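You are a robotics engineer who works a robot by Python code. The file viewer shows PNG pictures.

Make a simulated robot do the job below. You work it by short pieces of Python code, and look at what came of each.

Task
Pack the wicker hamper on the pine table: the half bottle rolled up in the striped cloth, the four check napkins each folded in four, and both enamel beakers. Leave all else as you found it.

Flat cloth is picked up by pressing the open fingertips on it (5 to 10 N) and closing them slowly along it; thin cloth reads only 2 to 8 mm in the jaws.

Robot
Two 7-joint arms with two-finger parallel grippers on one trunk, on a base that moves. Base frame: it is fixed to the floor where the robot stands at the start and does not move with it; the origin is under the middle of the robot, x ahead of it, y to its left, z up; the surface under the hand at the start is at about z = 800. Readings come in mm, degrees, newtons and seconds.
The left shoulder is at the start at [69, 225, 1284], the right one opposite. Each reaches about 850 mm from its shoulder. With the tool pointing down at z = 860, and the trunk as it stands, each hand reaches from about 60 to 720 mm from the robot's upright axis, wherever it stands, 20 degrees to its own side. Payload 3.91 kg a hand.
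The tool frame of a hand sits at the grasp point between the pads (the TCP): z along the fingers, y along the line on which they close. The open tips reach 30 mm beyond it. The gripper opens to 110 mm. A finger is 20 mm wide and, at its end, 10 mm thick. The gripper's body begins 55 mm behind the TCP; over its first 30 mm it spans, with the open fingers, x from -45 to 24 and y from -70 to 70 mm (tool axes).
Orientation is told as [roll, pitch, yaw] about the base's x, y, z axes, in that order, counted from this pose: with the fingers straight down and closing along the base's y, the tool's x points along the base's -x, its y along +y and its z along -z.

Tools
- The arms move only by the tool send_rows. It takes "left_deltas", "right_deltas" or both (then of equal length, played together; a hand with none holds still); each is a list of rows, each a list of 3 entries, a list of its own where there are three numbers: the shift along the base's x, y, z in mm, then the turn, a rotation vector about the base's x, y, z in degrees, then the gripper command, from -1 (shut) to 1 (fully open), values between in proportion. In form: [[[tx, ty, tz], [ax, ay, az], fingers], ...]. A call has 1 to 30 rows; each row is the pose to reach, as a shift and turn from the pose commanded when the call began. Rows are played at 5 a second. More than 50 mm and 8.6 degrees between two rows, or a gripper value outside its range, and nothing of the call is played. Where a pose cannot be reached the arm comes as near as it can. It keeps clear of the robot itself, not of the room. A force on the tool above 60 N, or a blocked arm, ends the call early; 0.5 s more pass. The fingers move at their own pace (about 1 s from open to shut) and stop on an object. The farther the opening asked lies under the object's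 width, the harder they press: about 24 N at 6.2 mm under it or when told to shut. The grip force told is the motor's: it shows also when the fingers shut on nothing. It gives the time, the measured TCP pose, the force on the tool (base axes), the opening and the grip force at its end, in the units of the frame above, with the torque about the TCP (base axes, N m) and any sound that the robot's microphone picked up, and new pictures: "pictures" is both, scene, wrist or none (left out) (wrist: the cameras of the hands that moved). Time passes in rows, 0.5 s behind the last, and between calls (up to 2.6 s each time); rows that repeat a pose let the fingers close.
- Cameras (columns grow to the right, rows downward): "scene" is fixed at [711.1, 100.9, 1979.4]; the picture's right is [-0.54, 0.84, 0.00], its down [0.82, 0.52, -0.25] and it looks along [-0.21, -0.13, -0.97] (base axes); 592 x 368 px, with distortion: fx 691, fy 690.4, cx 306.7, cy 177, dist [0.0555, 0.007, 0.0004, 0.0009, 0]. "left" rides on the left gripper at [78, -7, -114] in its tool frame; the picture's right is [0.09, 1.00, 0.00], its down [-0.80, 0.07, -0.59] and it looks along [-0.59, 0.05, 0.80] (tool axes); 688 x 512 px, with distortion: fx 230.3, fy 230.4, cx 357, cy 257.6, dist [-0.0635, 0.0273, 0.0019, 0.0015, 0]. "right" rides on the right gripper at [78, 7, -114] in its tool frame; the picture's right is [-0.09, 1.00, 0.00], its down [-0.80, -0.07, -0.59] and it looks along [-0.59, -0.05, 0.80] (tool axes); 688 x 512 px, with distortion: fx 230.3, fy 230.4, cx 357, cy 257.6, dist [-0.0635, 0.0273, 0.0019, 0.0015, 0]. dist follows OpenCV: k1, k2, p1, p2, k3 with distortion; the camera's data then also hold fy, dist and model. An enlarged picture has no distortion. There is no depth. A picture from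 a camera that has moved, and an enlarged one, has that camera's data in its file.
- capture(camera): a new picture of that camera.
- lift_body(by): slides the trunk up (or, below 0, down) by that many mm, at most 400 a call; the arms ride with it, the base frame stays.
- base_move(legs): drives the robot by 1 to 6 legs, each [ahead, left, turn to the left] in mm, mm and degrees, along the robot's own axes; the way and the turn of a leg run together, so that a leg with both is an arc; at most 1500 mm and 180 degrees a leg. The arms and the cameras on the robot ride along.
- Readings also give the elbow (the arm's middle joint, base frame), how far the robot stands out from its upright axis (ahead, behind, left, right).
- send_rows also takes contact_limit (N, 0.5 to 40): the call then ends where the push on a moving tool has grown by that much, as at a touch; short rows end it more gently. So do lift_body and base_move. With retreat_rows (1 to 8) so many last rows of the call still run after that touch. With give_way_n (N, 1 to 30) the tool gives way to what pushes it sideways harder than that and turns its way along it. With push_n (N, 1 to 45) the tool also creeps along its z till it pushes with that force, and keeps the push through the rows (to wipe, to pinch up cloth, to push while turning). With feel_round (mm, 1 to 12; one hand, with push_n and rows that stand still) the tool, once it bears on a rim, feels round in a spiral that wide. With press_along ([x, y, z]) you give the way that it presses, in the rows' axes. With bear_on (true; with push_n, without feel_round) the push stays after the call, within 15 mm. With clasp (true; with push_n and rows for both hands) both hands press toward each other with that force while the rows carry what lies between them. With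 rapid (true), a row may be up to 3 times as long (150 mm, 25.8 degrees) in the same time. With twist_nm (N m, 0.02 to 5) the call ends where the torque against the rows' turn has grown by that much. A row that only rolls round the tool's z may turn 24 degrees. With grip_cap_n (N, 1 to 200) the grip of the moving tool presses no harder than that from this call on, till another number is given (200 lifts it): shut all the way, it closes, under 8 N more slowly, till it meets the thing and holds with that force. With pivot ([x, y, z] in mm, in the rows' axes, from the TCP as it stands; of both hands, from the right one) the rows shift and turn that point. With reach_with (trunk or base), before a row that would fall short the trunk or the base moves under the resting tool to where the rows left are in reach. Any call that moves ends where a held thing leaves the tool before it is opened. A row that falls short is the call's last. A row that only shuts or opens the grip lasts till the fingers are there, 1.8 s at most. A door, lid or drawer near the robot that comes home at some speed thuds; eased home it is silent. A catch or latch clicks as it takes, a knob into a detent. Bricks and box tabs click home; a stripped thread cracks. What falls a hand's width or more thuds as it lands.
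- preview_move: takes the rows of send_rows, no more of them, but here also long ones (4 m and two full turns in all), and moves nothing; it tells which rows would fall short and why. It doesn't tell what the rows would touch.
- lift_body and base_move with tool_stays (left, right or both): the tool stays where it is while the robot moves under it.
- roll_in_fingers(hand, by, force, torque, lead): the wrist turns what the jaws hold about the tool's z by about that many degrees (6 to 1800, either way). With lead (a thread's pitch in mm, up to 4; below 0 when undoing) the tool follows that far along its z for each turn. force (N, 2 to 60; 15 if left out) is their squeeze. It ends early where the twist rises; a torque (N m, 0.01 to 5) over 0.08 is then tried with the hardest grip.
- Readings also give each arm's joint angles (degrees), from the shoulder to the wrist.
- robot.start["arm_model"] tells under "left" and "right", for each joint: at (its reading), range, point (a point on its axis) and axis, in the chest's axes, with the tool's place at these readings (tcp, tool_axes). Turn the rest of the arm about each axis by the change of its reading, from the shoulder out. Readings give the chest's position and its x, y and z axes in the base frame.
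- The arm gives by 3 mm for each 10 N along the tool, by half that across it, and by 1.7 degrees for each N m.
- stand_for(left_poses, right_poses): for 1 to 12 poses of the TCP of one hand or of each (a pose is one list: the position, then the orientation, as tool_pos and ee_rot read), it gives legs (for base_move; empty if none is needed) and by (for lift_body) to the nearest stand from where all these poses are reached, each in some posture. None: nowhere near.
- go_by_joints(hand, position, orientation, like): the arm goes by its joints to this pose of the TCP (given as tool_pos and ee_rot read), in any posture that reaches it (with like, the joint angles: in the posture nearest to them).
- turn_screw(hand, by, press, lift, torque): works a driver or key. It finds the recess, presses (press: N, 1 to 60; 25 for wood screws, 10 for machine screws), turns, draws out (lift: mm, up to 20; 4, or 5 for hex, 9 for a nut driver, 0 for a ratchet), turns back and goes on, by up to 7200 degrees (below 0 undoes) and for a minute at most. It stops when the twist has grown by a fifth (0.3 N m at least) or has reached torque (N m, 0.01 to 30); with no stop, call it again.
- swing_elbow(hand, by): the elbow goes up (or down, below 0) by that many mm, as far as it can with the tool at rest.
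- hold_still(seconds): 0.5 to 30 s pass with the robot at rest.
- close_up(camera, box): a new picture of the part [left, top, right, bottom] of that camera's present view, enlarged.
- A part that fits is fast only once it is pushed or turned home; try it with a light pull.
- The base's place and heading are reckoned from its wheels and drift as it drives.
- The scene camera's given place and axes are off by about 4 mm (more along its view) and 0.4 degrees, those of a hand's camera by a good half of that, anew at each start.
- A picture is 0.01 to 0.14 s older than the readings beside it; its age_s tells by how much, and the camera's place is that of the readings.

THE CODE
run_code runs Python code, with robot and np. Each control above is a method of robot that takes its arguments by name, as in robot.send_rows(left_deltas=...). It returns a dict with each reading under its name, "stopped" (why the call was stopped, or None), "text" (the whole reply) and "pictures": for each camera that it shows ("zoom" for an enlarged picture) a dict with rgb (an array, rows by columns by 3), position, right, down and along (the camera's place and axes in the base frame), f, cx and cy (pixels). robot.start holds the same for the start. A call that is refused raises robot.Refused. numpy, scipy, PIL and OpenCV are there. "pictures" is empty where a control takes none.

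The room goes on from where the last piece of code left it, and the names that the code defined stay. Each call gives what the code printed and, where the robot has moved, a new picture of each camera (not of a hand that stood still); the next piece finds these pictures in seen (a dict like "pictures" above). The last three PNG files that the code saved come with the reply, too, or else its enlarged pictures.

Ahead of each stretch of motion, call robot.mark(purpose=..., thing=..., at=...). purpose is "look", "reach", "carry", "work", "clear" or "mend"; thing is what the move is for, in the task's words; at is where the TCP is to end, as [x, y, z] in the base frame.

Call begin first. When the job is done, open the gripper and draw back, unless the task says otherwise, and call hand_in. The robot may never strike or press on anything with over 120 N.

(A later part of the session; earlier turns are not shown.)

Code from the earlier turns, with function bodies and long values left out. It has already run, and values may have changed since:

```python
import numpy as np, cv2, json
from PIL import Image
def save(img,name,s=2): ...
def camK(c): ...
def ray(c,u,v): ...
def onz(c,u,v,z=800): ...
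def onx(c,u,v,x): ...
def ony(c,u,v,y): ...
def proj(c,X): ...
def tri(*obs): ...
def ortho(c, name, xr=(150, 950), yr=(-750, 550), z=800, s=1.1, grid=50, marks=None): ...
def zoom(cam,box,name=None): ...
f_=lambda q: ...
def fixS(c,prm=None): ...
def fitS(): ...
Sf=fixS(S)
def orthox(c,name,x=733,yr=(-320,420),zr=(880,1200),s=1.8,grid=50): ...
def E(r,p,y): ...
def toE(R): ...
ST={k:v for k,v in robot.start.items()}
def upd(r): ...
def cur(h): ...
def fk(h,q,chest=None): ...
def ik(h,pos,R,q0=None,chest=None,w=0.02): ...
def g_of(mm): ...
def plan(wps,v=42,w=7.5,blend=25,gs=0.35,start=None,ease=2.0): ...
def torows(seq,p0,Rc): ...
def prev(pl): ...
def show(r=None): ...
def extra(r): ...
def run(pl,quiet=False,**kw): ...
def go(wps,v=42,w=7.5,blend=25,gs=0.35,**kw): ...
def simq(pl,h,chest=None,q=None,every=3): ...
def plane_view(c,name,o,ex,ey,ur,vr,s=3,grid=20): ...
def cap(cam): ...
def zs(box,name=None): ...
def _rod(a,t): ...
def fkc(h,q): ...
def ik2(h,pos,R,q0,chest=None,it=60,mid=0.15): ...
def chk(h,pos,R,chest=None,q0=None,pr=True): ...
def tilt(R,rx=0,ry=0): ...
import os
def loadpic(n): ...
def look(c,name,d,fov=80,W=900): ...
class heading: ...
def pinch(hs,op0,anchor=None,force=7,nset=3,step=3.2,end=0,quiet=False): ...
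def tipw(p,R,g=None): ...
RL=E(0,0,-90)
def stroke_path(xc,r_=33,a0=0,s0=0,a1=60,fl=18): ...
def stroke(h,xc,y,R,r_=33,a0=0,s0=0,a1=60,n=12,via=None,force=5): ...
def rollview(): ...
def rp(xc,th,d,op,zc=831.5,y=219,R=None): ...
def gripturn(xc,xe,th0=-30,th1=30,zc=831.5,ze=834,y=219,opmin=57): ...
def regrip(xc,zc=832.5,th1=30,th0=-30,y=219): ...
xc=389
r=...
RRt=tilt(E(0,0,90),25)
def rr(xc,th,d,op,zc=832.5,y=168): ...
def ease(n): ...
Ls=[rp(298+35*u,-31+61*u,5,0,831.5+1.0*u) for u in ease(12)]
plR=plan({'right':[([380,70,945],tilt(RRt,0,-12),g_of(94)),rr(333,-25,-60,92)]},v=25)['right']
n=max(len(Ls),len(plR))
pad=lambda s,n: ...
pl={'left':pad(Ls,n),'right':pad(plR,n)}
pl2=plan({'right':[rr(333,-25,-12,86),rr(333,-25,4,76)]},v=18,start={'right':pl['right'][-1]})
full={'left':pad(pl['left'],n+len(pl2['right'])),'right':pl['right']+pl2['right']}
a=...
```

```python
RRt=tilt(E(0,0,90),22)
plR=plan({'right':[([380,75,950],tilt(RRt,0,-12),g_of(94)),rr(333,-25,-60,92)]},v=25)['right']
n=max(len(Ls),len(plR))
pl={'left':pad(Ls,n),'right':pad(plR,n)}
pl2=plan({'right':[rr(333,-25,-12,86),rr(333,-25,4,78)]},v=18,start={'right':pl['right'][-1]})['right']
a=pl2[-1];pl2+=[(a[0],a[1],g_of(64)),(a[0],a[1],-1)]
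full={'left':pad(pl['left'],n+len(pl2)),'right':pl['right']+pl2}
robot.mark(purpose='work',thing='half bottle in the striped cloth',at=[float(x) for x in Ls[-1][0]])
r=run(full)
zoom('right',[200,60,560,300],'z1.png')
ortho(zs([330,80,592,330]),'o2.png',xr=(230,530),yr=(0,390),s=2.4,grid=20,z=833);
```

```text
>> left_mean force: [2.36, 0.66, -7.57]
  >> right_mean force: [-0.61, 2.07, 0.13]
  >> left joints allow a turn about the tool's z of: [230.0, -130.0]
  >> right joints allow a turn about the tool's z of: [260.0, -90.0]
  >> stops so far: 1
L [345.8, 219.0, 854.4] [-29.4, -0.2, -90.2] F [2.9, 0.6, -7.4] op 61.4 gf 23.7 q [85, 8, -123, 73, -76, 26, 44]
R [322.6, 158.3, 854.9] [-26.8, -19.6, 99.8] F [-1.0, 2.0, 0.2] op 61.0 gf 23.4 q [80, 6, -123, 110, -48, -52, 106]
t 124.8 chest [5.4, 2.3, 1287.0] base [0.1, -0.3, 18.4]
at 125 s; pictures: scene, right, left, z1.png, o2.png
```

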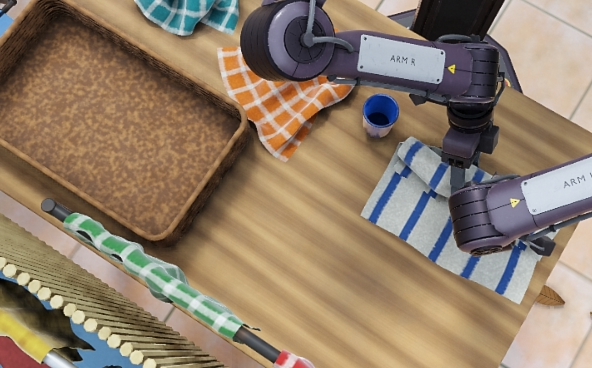

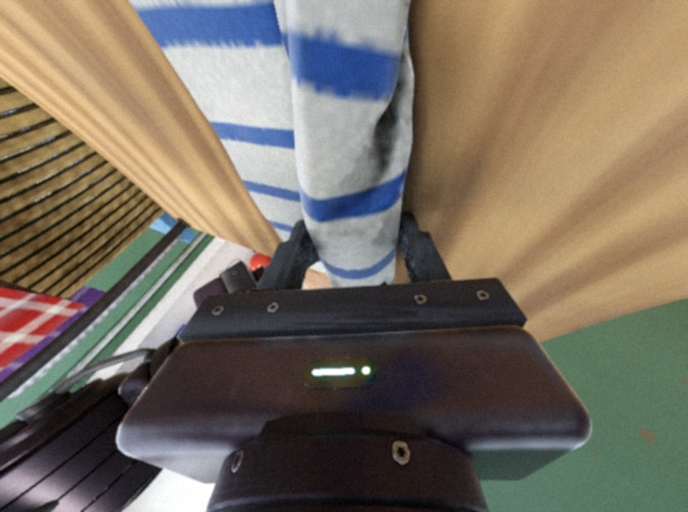

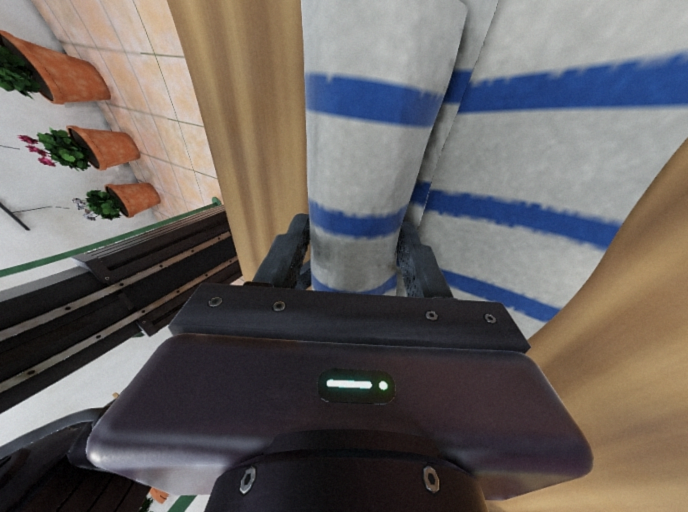

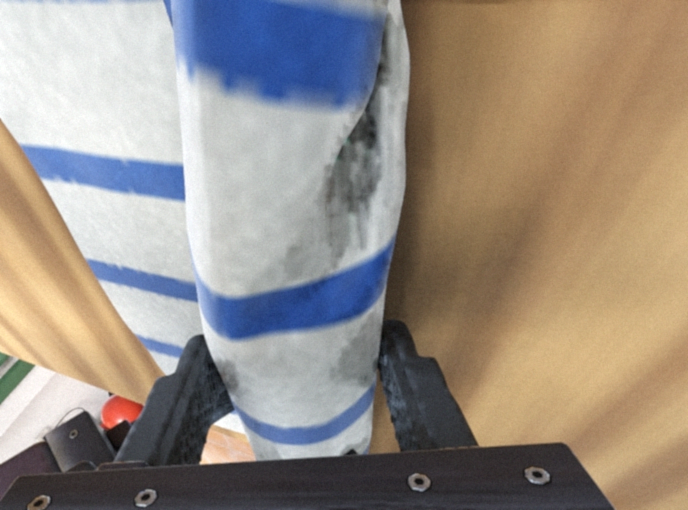

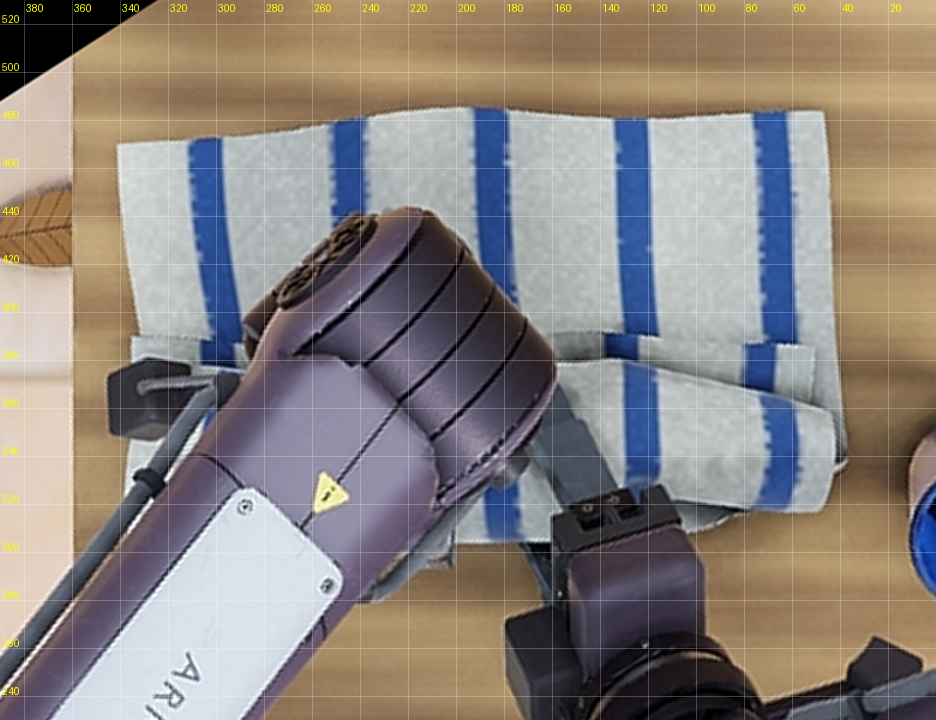

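```python
def handover(work,x0,x1,w0,w1,f0,f1,zc=831.5,yL0=262,yL1=262,close=True):
    """work: hand that rolls from w0 to w1; the other opens at f0 and swings back to f1"""
    W=(lambda x,t,d,o,y=None:rr(x,t,d-1,o,zc)) if work=='right' else (lambda x,t,d,o,y=None:rp(x,t,d,o,zc,yL1))
    F=(lambda x,t,d,o,y:rp(x,t,d,o,zc,y)) if work=='right' else (lambda x,t,d,o,y:rr(x,t,d-1,o,zc))
    us=[0,0,0,0]+list(ease(11))+[1,1]
    fu=[0,0,0,0.03]+list(0.03+0.97*ease(11))+[1,1]
    ds=[5,5,3,-5]+[-12,-16,-18,-19,-19,-19,-19,-18,-16,-12,-7]+[0,5]
    os_=[64,72,78,84]+[90,94,96,96,96,96,96,94,92,88,84]+[80,78]
    yu=[0,0,0,0.1,0.4,0.75]+[1]*11
    ws=[W(x0+(x1-x0)*u,w0+(w1-w0)*u,5,0) for u in us]
    fs=[F(x0+(x1-x0)*u,f0+(f1-f0)*v,d,o,yL0+(yL1-yL0)*k) for u,v,d,o,k in zip(us,fu,ds,os_,yu)]
    if close:
        a=fs[-1];fs+=[(a[0],a[1],g_of(64)),(a[0],a[1],-1)]
    other='left' if work=='right' else 'right'
    pl={work:pad(ws,len(fs)),other:fs}
    pr=prev(pl)
    if 'every row' in pr['text']: return run(pl)
robot.mark(purpose='work',thing='half bottle in the striped cloth',at=[float(x) for x in rr(361,25,4,0)[0]])
r=handover('right',333,361,-25,25,30,-30,yL0=219,yL1=262)
zoom('left',[200,60,560,300],'z1.png')
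ortho(zs([330,80,592,330]),'o2.png',xr=(230,530),yr=(0,390),s=2.4,grid=20,z=833);
```

```text
every row is in reach
  >> left_mean force: [0.43, 0.21, 0.98]
  >> right_mean force: [-1.09, -0.69, 6.41]
  >> left joints allow a turn about the tool's z of: [210.0, -280.0]
  >> right joints allow a turn about the tool's z of: [100.0, -280.0]
  >> stops so far: 1
L [347.6, 262.5, 852.9] [30.0, 0.0, -89.9] F [0.8, 0.0, 1.6] op 61.6 gf 23.9 q [80, 50, -124, 120, -25, -44, 27]
R [371.2, 158.6, 855.0] [26.7, -20.2, 80.4] F [-1.1, -0.6, 6.5] op 61.3 gf 24.2 q [81, 20, -118, 89, -37, 18, 93]
t 135.8 chest [4.0, 2.0, 1284.3] base [0.2, -0.3, 18.4]
at 136 s; pictures: scene, right, left, z1.png, o2.png
```

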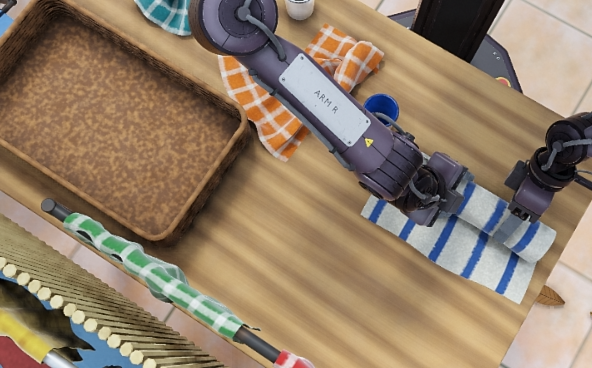

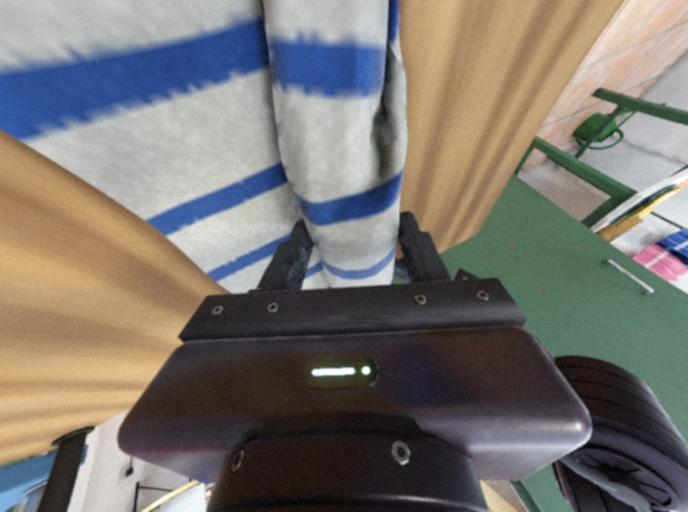

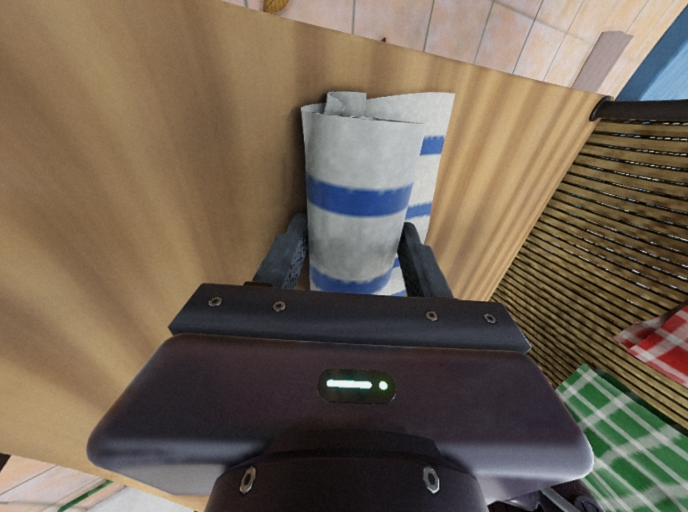

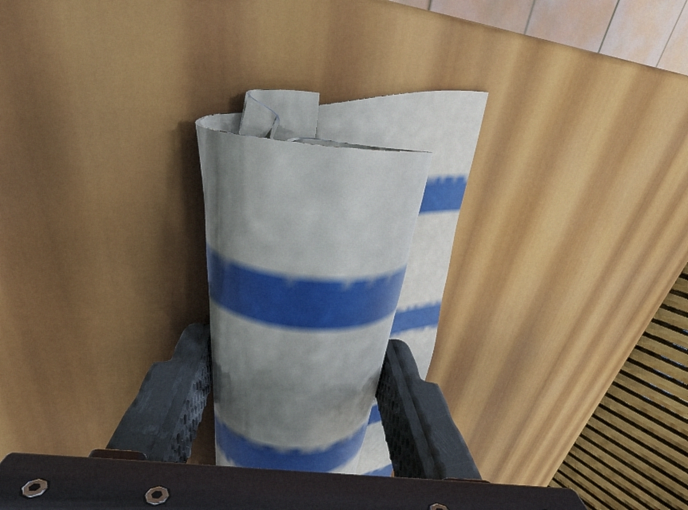

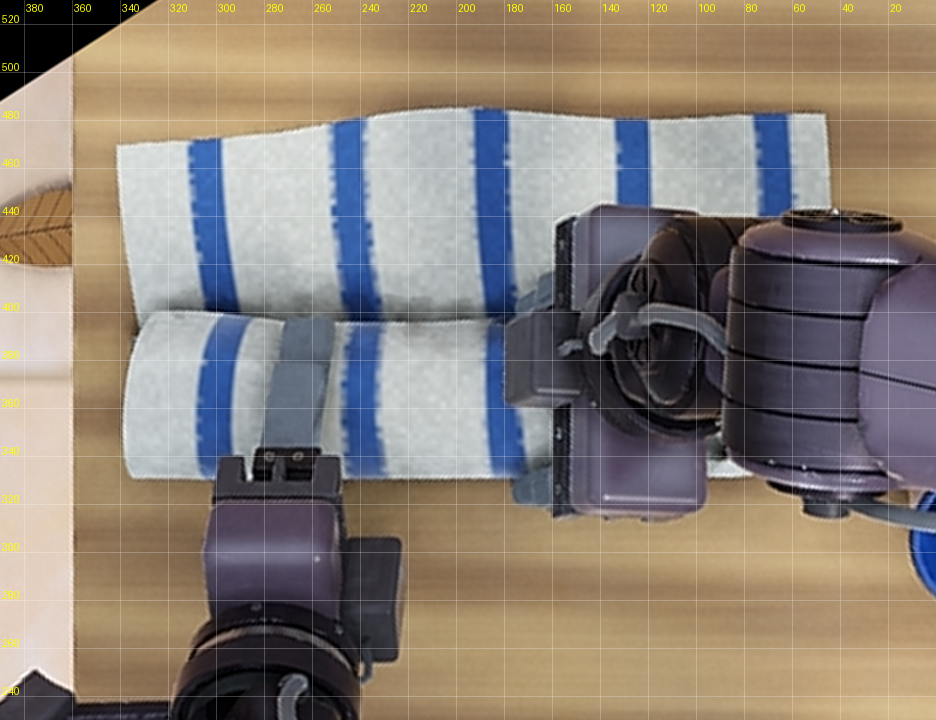

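```python
robot.mark(purpose='work',thing='half bottle in the striped cloth',at=[float(x) for x in rp(393,28,5,0,832.5,262)[0]])
r=handover('left',361,393,-30,28,25,-25,zc=832.5)
print(ST['right_opening'])
if r and not r['stopped'] and ST['right_opening']>57:
    robot.mark(purpose='work',thing='half bottle in the striped cloth',at=[float(x) for x in rr(420,25,4,0)[0]])
    r=handover('right',393,420,-25,25,28,-30,zc=833)
zoom('left',[200,60,560,300],'z1.png')
ortho(zs([330,80,592,330]),'o2.png',xr=(270,570),yr=(0,390),s=2.4,grid=20,z=833);
```

```text
every row is in reach
  >> left_mean force: [-0.27, 0.63, -4.29]
  >> right_mean force: [1.45, 2.35, -0.54]
  >> left joints allow a turn about the tool's z of: [210.0, -140.0]
  >> right joints allow a turn about the tool's z of: [250.0, -290.0]
  >> stops so far: 1
L [405.6, 261.3, 853.9] [-28.1, -0.1, -90.1] F [-1.4, 0.3, -4.6] op 61.4 gf 23.2 q [85, 1, -130, 54, -78, 35, 30]
R [382.9, 157.9, 852.6] [-26.7, -20.1, 99.0] F [2.2, 2.8, -0.7] op 62.5 gf 23.7 q [85, 11, -127, 106, -37, -44, 98]
t 142.7 chest [6.0, 2.1, 1284.6] base [0.2, -0.3, 18.4]
62.5
every row is in reach
  >> left_mean force: [-4.65, 2.36, 1.71]
  >> right_mean force: [0.95, 0.41, -1.74]
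  >> left joints allow a turn about the tool's z of: [220.0, -280.0]
  >> right joints allow a turn about the tool's z of: [110.0, -280.0]
  >> stops so far: 1
L [406.2, 262.9, 854.2] [29.4, 0.0, -90.1] F [-5.1, 2.7, 0.5] op 61.9 gf 23.9 q [85, 41, -125, 110, -30, -36, 36]
R [431.0, 158.2, 855.3] [26.5, -20.0, 80.3] F [1.4, 0.0, -1.6] op 62.4 gf 23.1 q [82, 18, -118, 78, -39, 26, 88]
t 148.5 chest [5.6, 2.8, 1284.6] base [0.1, -0.3, 18.4]
at 149 s; pictures: scene, right, left, z1.png, o2.png
```

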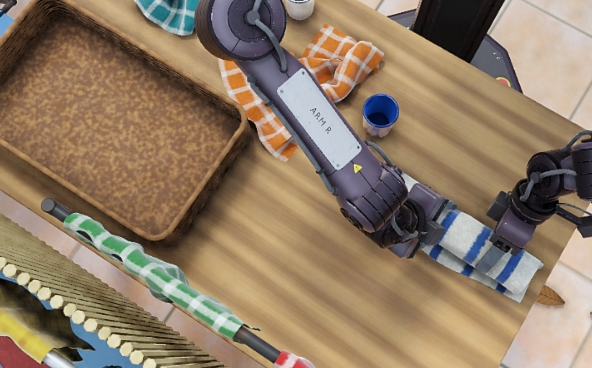

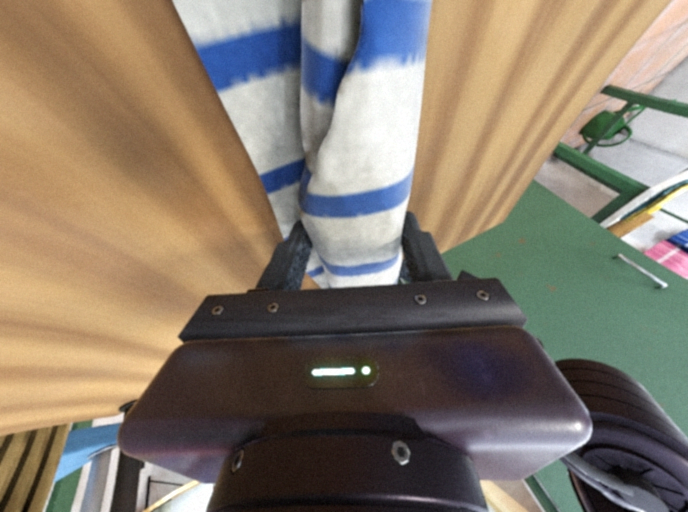

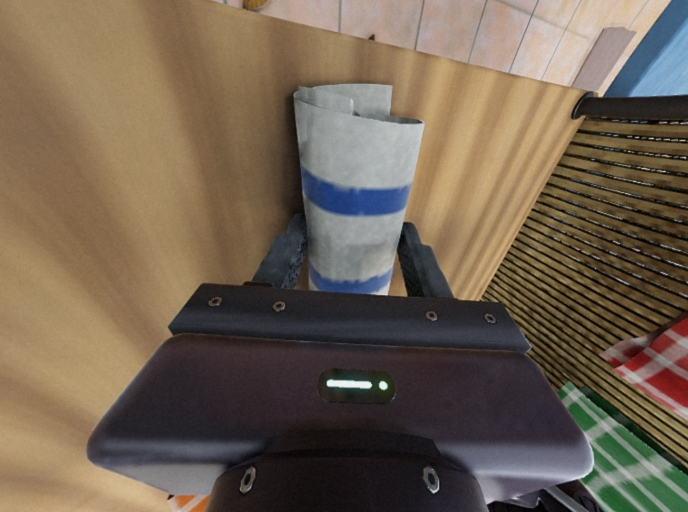

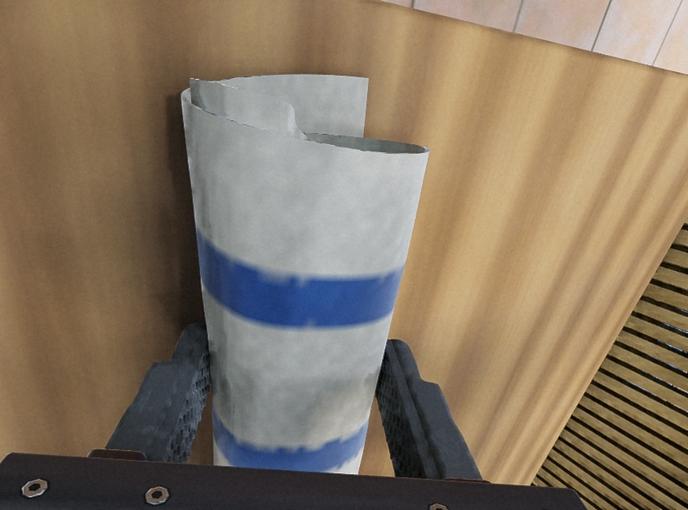

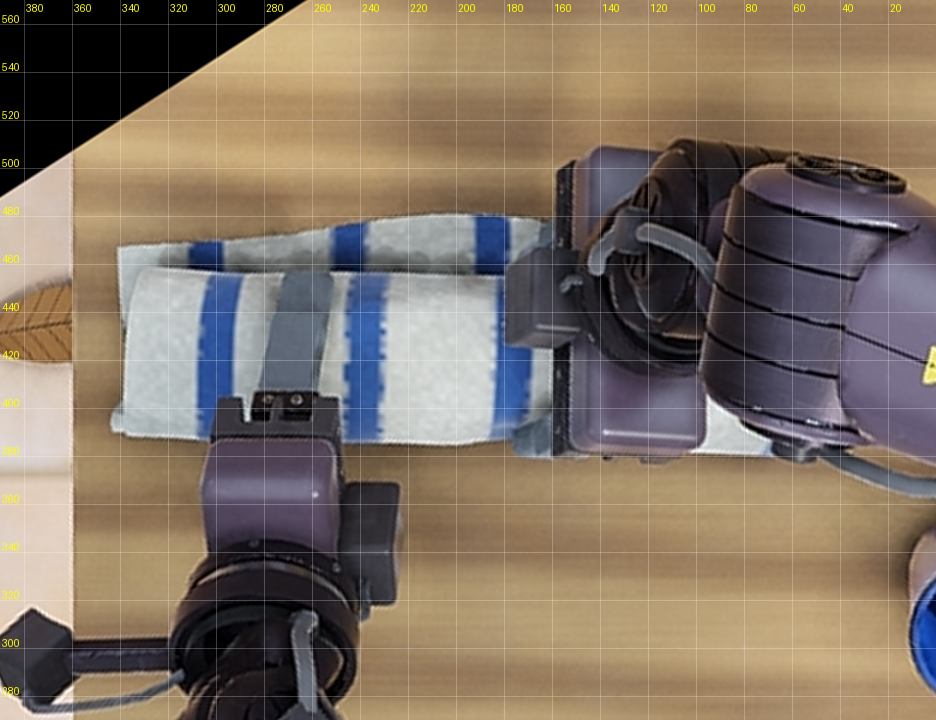

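```python
zc=833
us=[0,0,0,0]+list(ease(10))
Ls=[rp(420+27*u,-30+48*u,5,0,zc,262) for u in us]
Rs=[rr(420,25,4,64,zc),rr(420,25,4,72,zc),rr(420,25,2,80,zc),rr(420,24,-8,86,zc)]
RRc=tilt(E(0,0,90),8)
tl=plan({'right':[rr(428,18,-40,94,zc),rp(445,-8,-62,96,zc,150,tilt(E(0,0,90),18))]},v=12,blend=5,start={'right':Rs[-1]})['right']
Rs+=tl;n=max(len(Ls),len(Rs))
pl={'left':pad(Ls,n),'right':pad(Rs,n)};pr=prev(pl)
if 'every row' in pr['text']:
    robot.mark(purpose='work',thing='half bottle in the striped cloth',at=[float(x) for x in Ls[-1][0]])
    r=run(pl)
import glob
fs=sorted(glob.glob('pics/*_right.json'))
best=[f for f in fs if abs(json.load(open(f))['position'][0]-424)<25 and json.load(open(f))['position'][2]>1190]
print(best)
Hc=loadpic(os.path.basename(best[0])[:-5])
a=ortho(Hc,None,xr=(420,740),yr=(-650,-170),s=2,grid=20,z=808);b=ortho(Hc,None,xr=(420,740),yr=(-650,-170),s=2,grid=20,z=882)
Image.fromarray(np.vstack([a,b])).save('o1.png')
Sc=cap('scene')
a=ortho(Sf,None,xr=(420,740),yr=(-650,-170),s=2,grid=20,z=808);b=ortho(Sf,None,xr=(420,740),yr=(-650,-170),s=2,grid=20,z=882)
Image.fromarray(np.vstack([a,b])).save('o2.png')
```

```text
every row is in reach
  >> left joints allow a turn about the tool's z of: [220.0, -150.0]
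  >> right joints allow a turn about the tool's z of: [90.0, -280.0]
  >> stops so far: 1
L [456.3, 260.4, 856.9] [-17.6, 0.1, -90.0] F [-1.2, 1.3, -4.5] op 61.8 gf 24.0 q [83, 3, -122, 50, -76, 24, 29]
R [432.6, 120.8, 919.3] [-8.2, -17.7, 92.9] F [-0.2, 1.6, -0.7] op 95.5 gf 0.0 q [97, 24, -121, 108, -44, -13, 96]
t 152.7 chest [6.7, 1.1, 1286.8] base [0.1, -0.3, 18.4]
['pics/043_right.json']
at 153 s; pictures: scene, right, left, o1.png, o2.png
```

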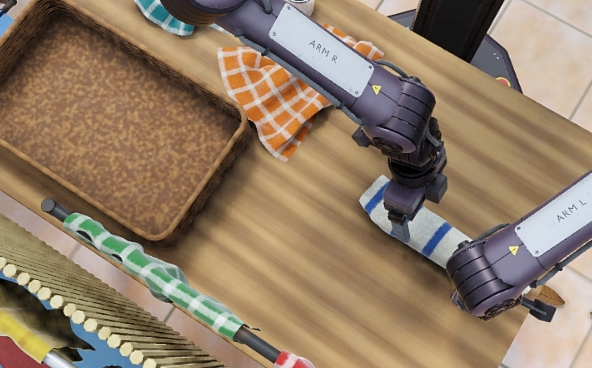

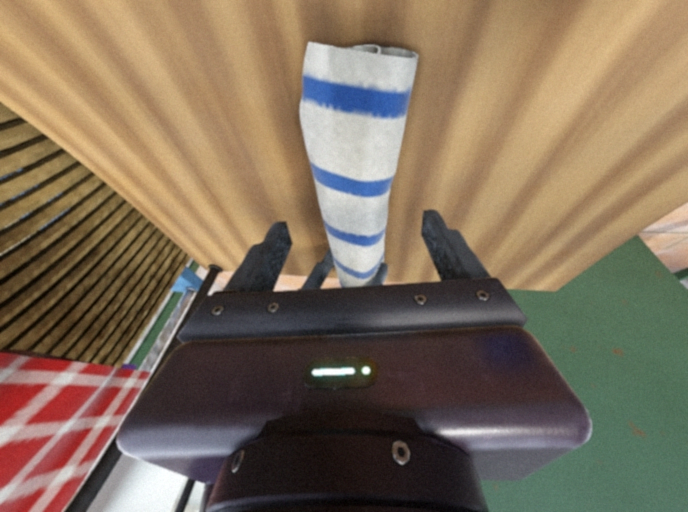

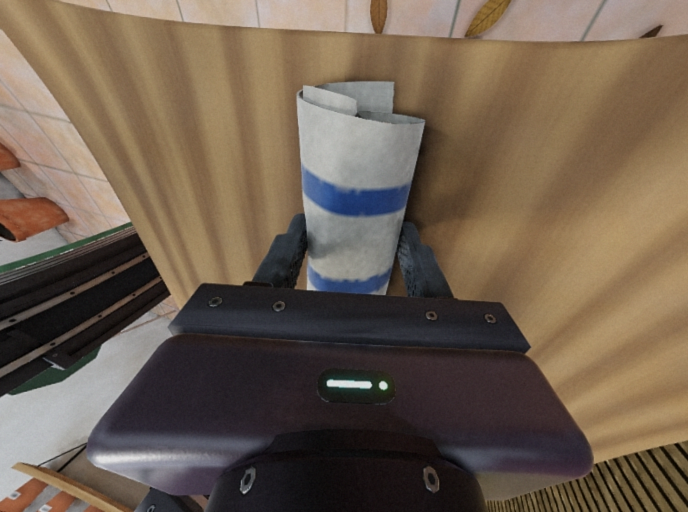

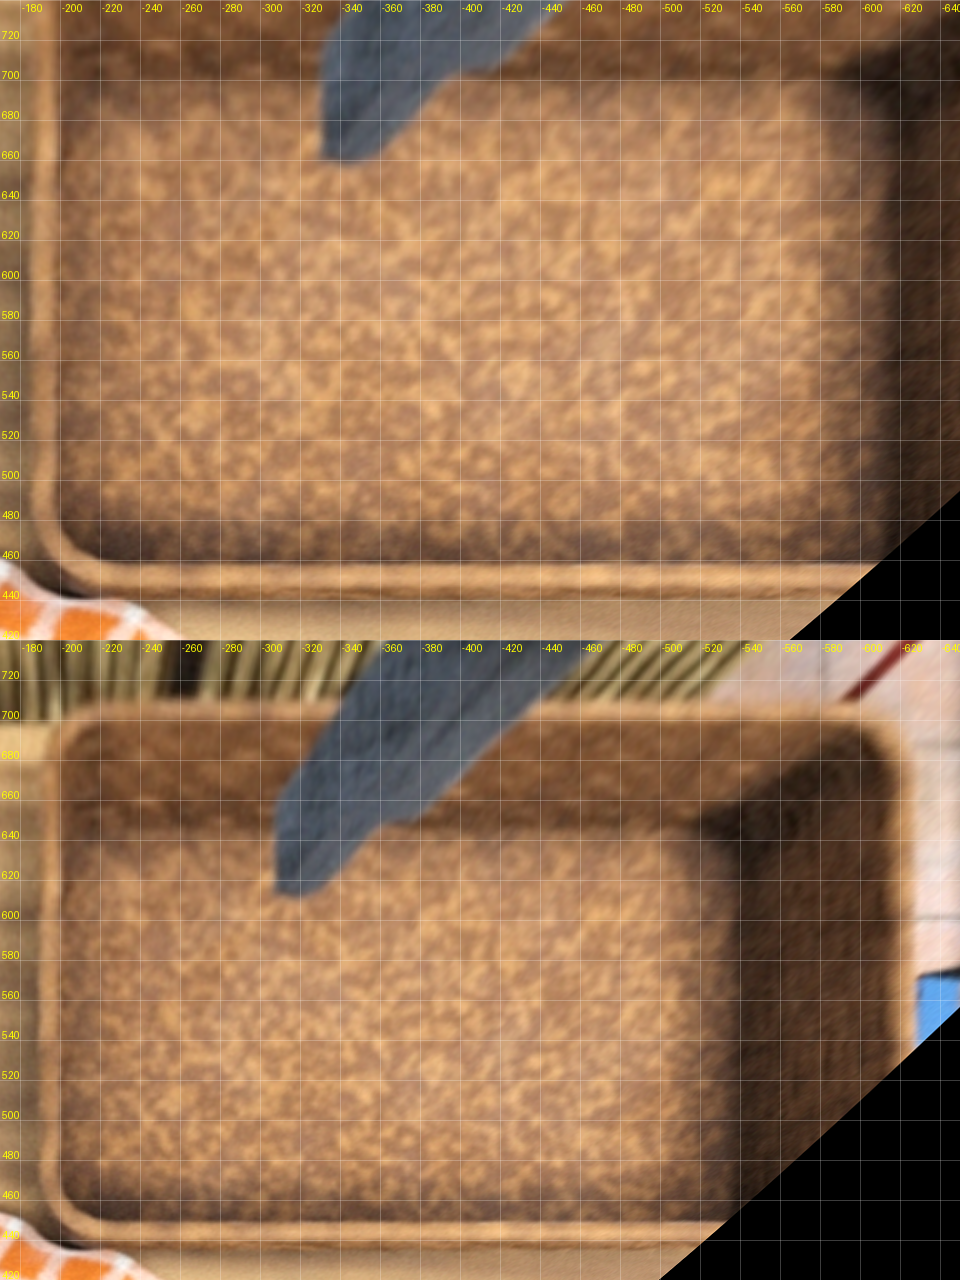

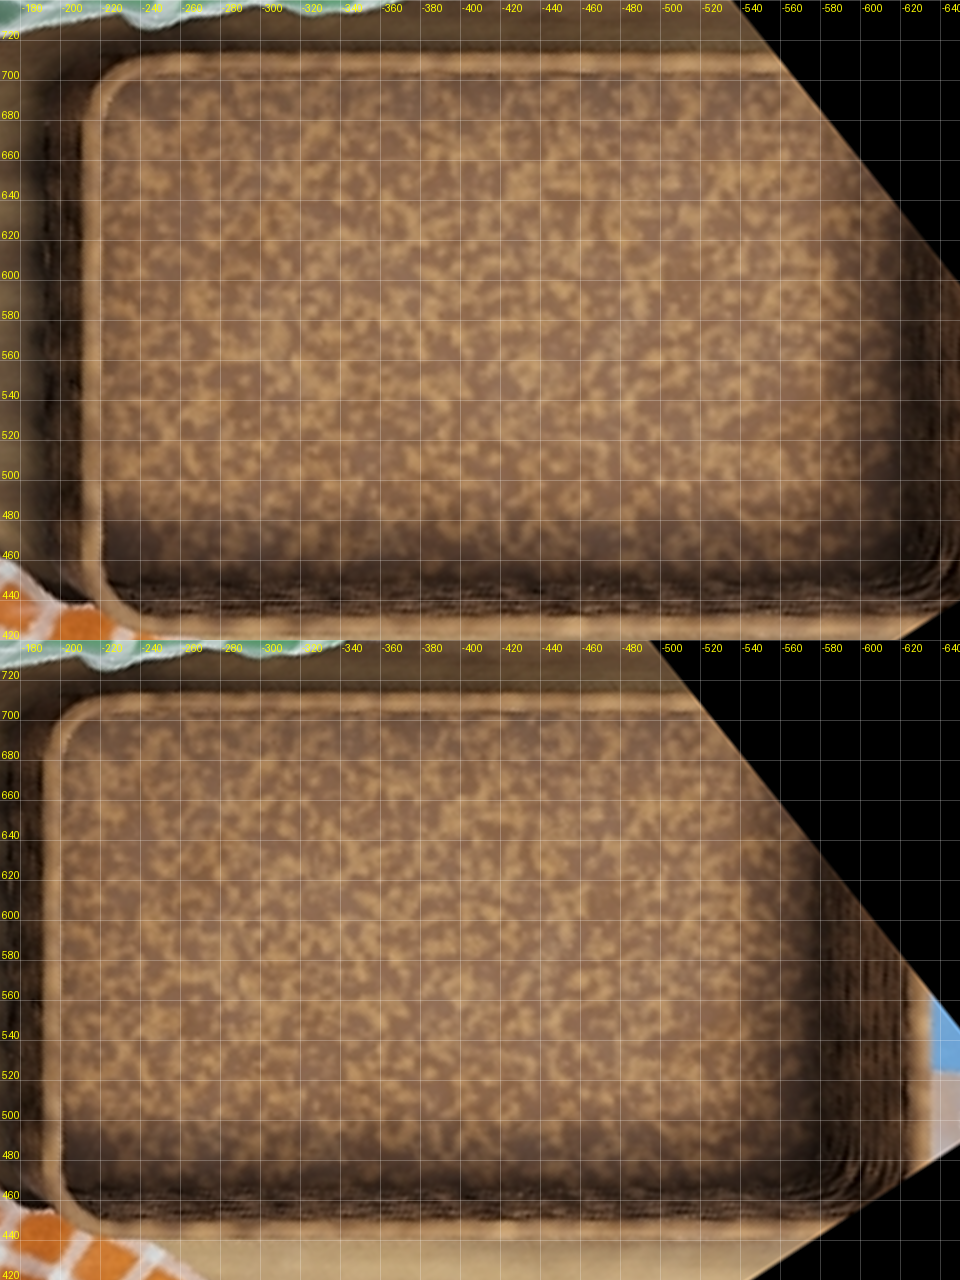

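```python
robot.mark(purpose='clear',thing='half bottle in the striped cloth',at=[430,370,975])
a=rp(447,18,5,0,832.5,262)
seq=[a,(a[0],a[1],g_of(66)),(a[0],a[1],g_of(76))]
seq+=plan({'left':[rp(447,16,-25,90,832.5,262),([455,290,935],tilt(RL,0,8),g_of(90)),([430,370,975],E(0,-15,-110),g_of(70))]},v=30,blend=8,start={'left':seq[-1]})['left']
r=run({'left':seq},quiet=True)
robot.mark(purpose='reach',thing='half bottle in the striped cloth',at=[442,212,851])
def rc(xc,y,zc,th,d,op): return rp(xc,th,d,op,zc,y,RRc)
r=go({'right':[rc(447,214,833,-12,-45,96)]},v=30)
ortho(zs([330,80,592,330]),'o2.png',xr=(330,570),yr=(0,390),s=2.4,grid=20,z=833);
zoom('right',[200,40,520,300],'z1.png');
```

```text
>> left joints allow a turn about the tool's z of: [190.0, -170.0]
  >> stops so far: 1
  >> right joints allow a turn about the tool's z of: [90.0, -300.0]
  >> stops so far: 1
L [429.0, 372.0, 975.7] [0.1, -15.1, -109.7] F [0.9, -1.0, -0.1] op 69.1 gf 0.2 q [101, 38, -119, 81, -68, 27, 5]
R [431.4, 204.2, 905.3] [-12.1, -7.9, 91.6] F [-0.4, 0.0, -0.5] op 95.5 gf 0.1 q [93, 0, -119, 86, -56, -9, 104]
t 158.3 chest [5.0, 3.7, 1292.6] base [0.1, -0.3, 18.4]
at 158 s; pictures: scene, right, left, o2.png, z1.png
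```

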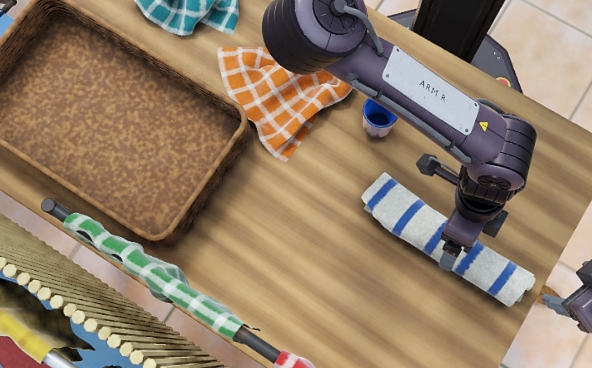

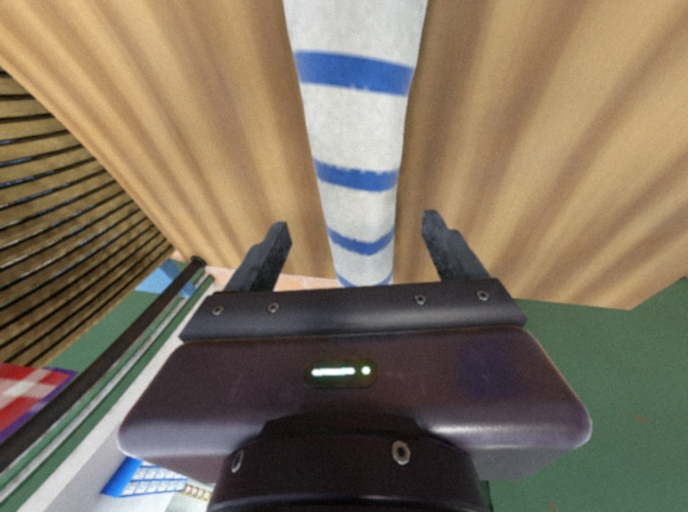

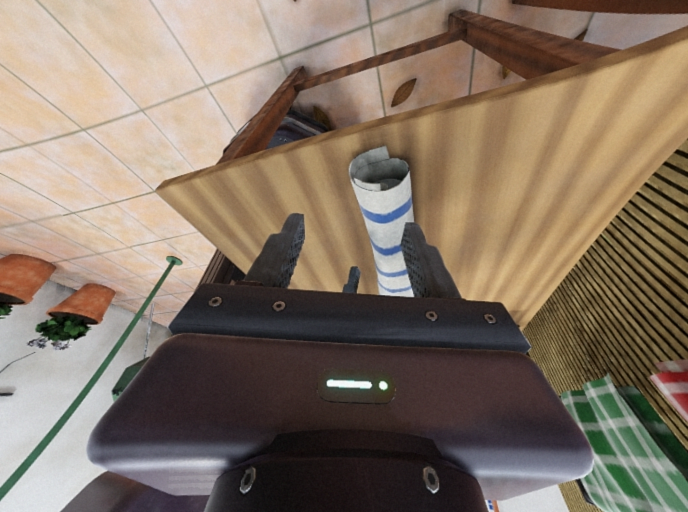

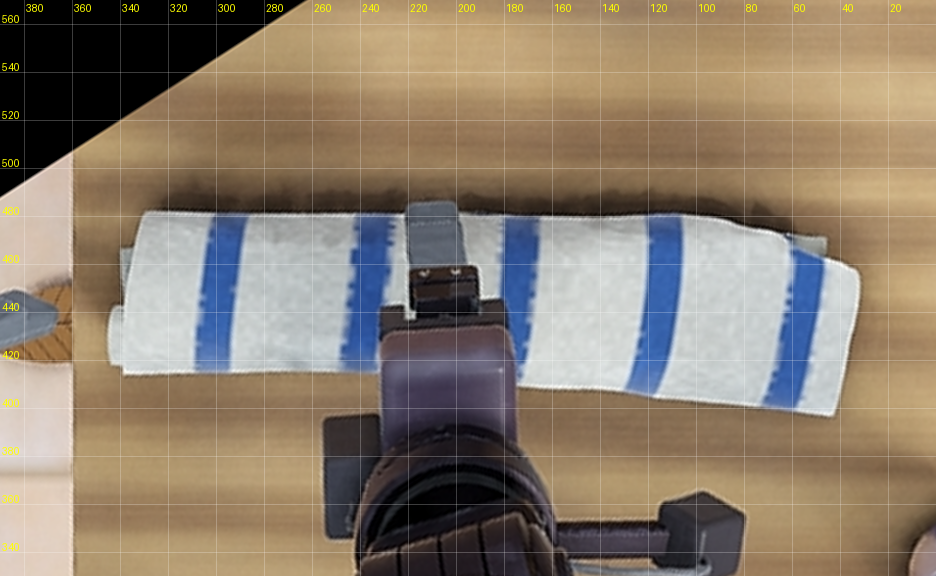

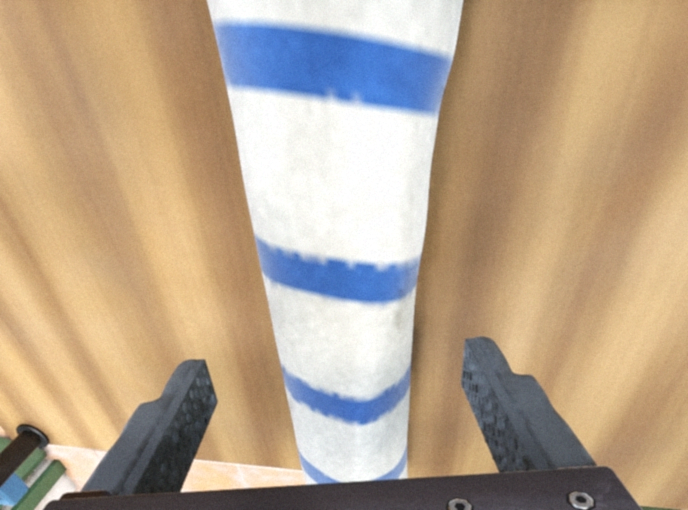

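```python
Lc=cap('left');zl=zoom('left',[200,0,480,200],'z1.png')
print('near leg foot',[onz(Lc,u,v,0).round(0) for u,v in((296,69),(305,66))],'far',[onz(Lc,u,v,0).round(0) for u,v in((450,13),(462,10))])
a=rc(445,214,833,-12,13,86)
pl=plan({'right':[a]},v=18);pl['right']+=[(a[0],a[1],g_of(68)),(a[0],a[1],-1)]
r=run(pl)
carry=[rc(445,214,880,-10,13,0),rc(470,60,945,0,13,0),rc(520,-200,950,10,13,0),rc(540,-345,945,12,13,0),rc(540,-352,895,12,13,0)]
pl=plan({'right':carry},v=36,blend=22);pr=prev(pl);simq(pl,'right');
```

```text
near leg foot [array([160., 333.,   0.]), array([196., 333.,   0.])] far [array([706., 338.,   0.]), array([742., 335.,   0.])]
  >> left_mean force: [0.87, -1.1, -0.18]
  >> right_mean force: [0.17, 0.44, 0.35]
  >> right joints allow a turn about the tool's z of: [220.0, -290.0]
  >> stops so far: 1
L [429.0, 371.9, 975.8] [0.1, -15.1, -109.7] F [0.8, -1.0, -0.2] op 69.1 gf 0.2 q [101, 38, -119, 81, -68, 27, 5]
R [441.8, 211.1, 849.4] [-11.9, -7.6, 91.7] F [-0.1, 0.4, 0.2] op 61.9 gf 23.9 q [86, -3, -122, 76, -52, -10, 98]
t 161.0 chest [4.9, 3.7, 1292.6] base [0.1, -0.3, 18.4]
every row is in reach
0 [442. 211. 864.] [  87.   -2. -121.   78.  -53.   -8.   98.] 0.0 0.0 elbow [ 412.  -69. 1269.]
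3 [453. 149. 923.] [  96.   13. -118.   93.  -56.   -3.   97.] 0.0 0.0 elbow [ 434. -143. 1313.]
6 [471.  54. 959.] [ 102.   31. -119.  104.  -57.    5.   90.] 0.0 0.0 elbow [ 430. -240. 1339.]
9 [491. -46. 964.] [ 106.   48. -125.  107.  -59.   10.   76.] 0.0 0.0 elbow [ 402. -322. 1343.]
12 [ 512. -147.  966.] [ 111.   60. -130.  102.  -63.   16.   59.] 0.0 0.0 elbow [ 366. -378. 1340.]
15 [ 529. -248.  965.] [ 115.   67. -136.   92.  -69.   21.   41.] 0.0 0.0 elbow [ 339. -407. 1334.]
18 [ 542. -341.  952.] [ 114.   69. -141.   78.  -71.   26.   24.] 0.0 0.0 elbow [ 332. -415. 1328.]
20 [ 544. -354.  911.] [ 106.   67. -142.   73.  -64.   29.   24.] 0.0 0.0 elbow [ 343. -406. 1315.]
at 161 s; pictures: scene, right, z1.png
```

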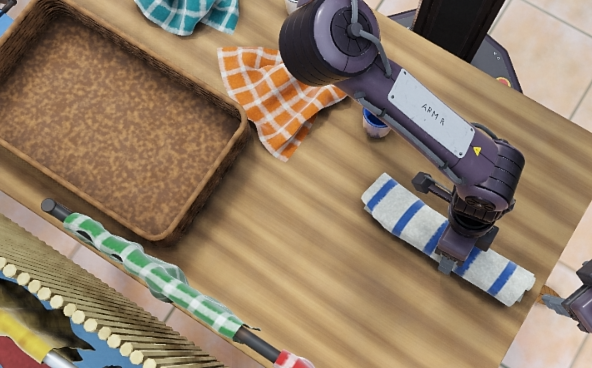

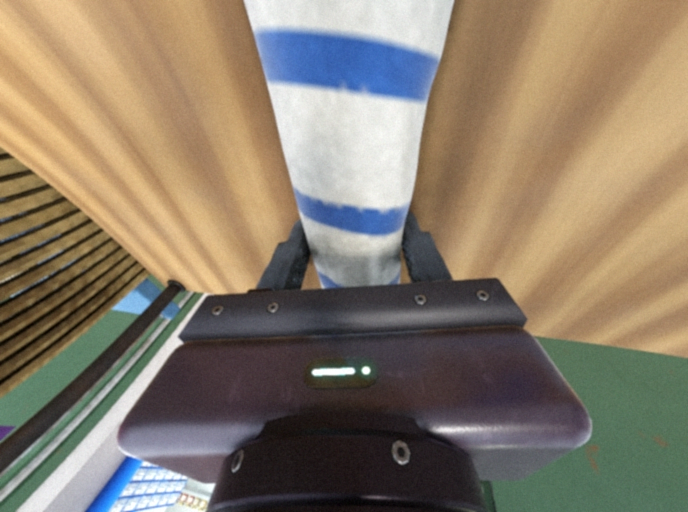

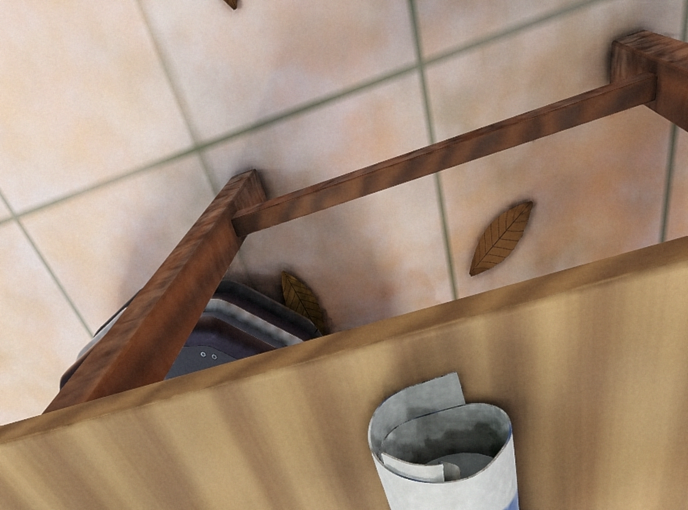

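```python
carry=[rc(445,214,885,-10,13,0),rc(470,70,962,0,13,0),rc(520,-200,968,10,13,0),rc(540,-350,962,14,13,0),rc(540,-352,895,14,13,0)]
pl=plan({'right':carry},v=32,blend=18)
robot.mark(purpose='carry',thing='half bottle rolled in the striped cloth',at=[float(x) for x in rc(508,-352,839,12,13,0)[0]])
r=run(pl);print(ST['right_elbow'])
ortho(zs([0,0,280,260]),'o2.png',xr=(400,740),yr=(-650,-150),s=2,grid=20,z=890);
zoom('right',[150,0,560,300],'z1.png');
```

```text
>> right joints allow a turn about the tool's z of: [150.0, -190.0]
  >> stops so far: 1
L [429.8, 369.8, 976.1] [0.0, -15.0, -109.7] F [0.3, -0.3, -0.2] op 69.1 gf 0.1 q [101, 38, -119, 81, -67, 27, 5]
R [544.6, -355.3, 910.9] [13.9, -7.8, 88.1] F [0.2, -1.3, -8.2] op 61.9 gf 24.9 q [98, 68, -129, 71, -71, 25, 20]
t 167.0 chest [6.4, -0.4, 1294.5] base [0.1, -0.3, 18.4]
[341.0, -413.0, 1300.0]
at 167 s; pictures: scene, right, o2.png, z1.png
```

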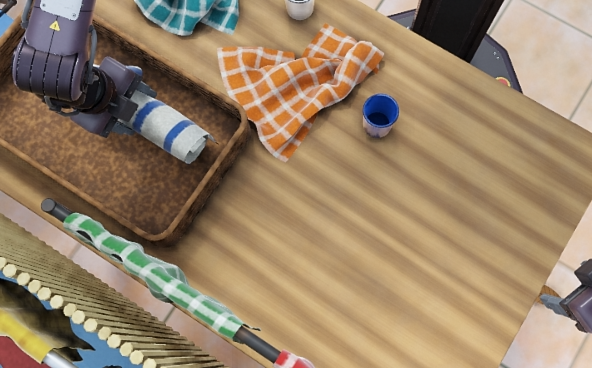

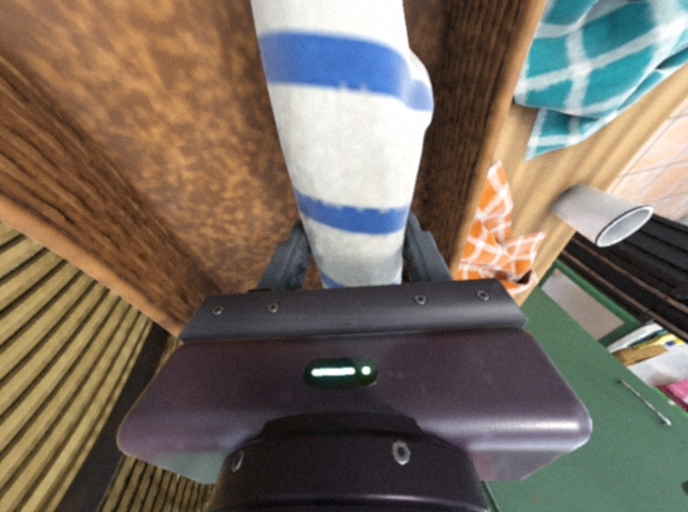

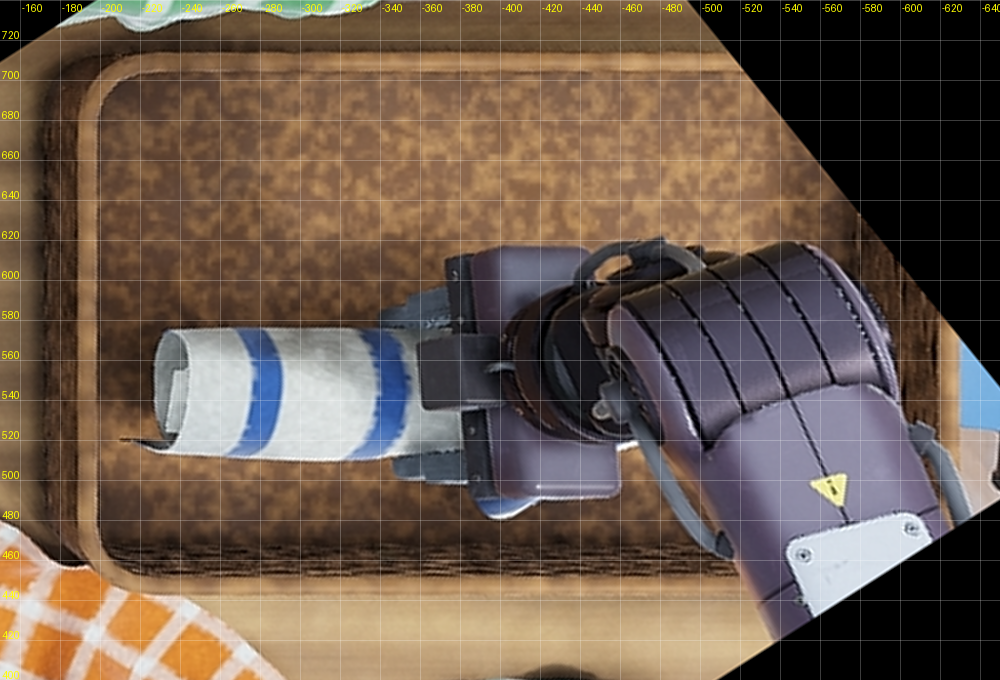

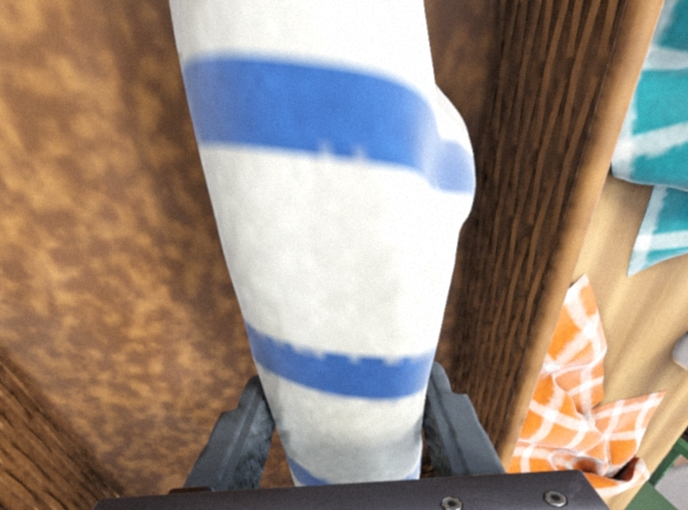

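```python
r=go({'right':[rc(541,-354,868,13,13,0),rc(507,-354,849,10,13,0)]},v=12,blend=4,quiet=True)
r=go({'right':[rc(504,-354,833,10,13,0)]},v=3,contact_limit=5.5)
zoom('right',[150,0,560,300],'z1.png');
ortho(zs([0,0,280,260]),'o2.png',xr=(400,740),yr=(-650,-150),s=2,grid=20,z=840);
```

```text
>> right joints allow a turn about the tool's z of: [150.0, -200.0]
  >> stops so far: 1
  >> right joints allow a turn about the tool's z of: [150.0, -200.0]
  >> stops so far: 1
  >> stopped in row 6 (right hand): the force on the tool changed by as much as was asked; the commanded pose now lies on the row's line, as far along as the tool got
STOPPED stopped in row 6 (right hand): the force on the tool changed by as much as was asked; the commanded pose now lies on the row's line, as far along as the tool got
L [429.8, 369.8, 976.0] [0.0, -15.0, -109.7] F [1.3, -0.7, -1.2] op 69.1 gf 0.2 q [101, 38, -120, 81, -67, 27, 5]
R [508.6, -356.5, 857.8] [10.4, -8.1, 88.6] F [-0.5, -0.9, -5.0] op 61.9 gf 24.3 q [88, 75, -124, 79, -61, 17, 24]
t 171.1 chest [5.9, -0.3, 1293.8] base [0.1, -0.3, 18.4]
at 171 s; pictures: scene, right, z1.png, o2.png
```

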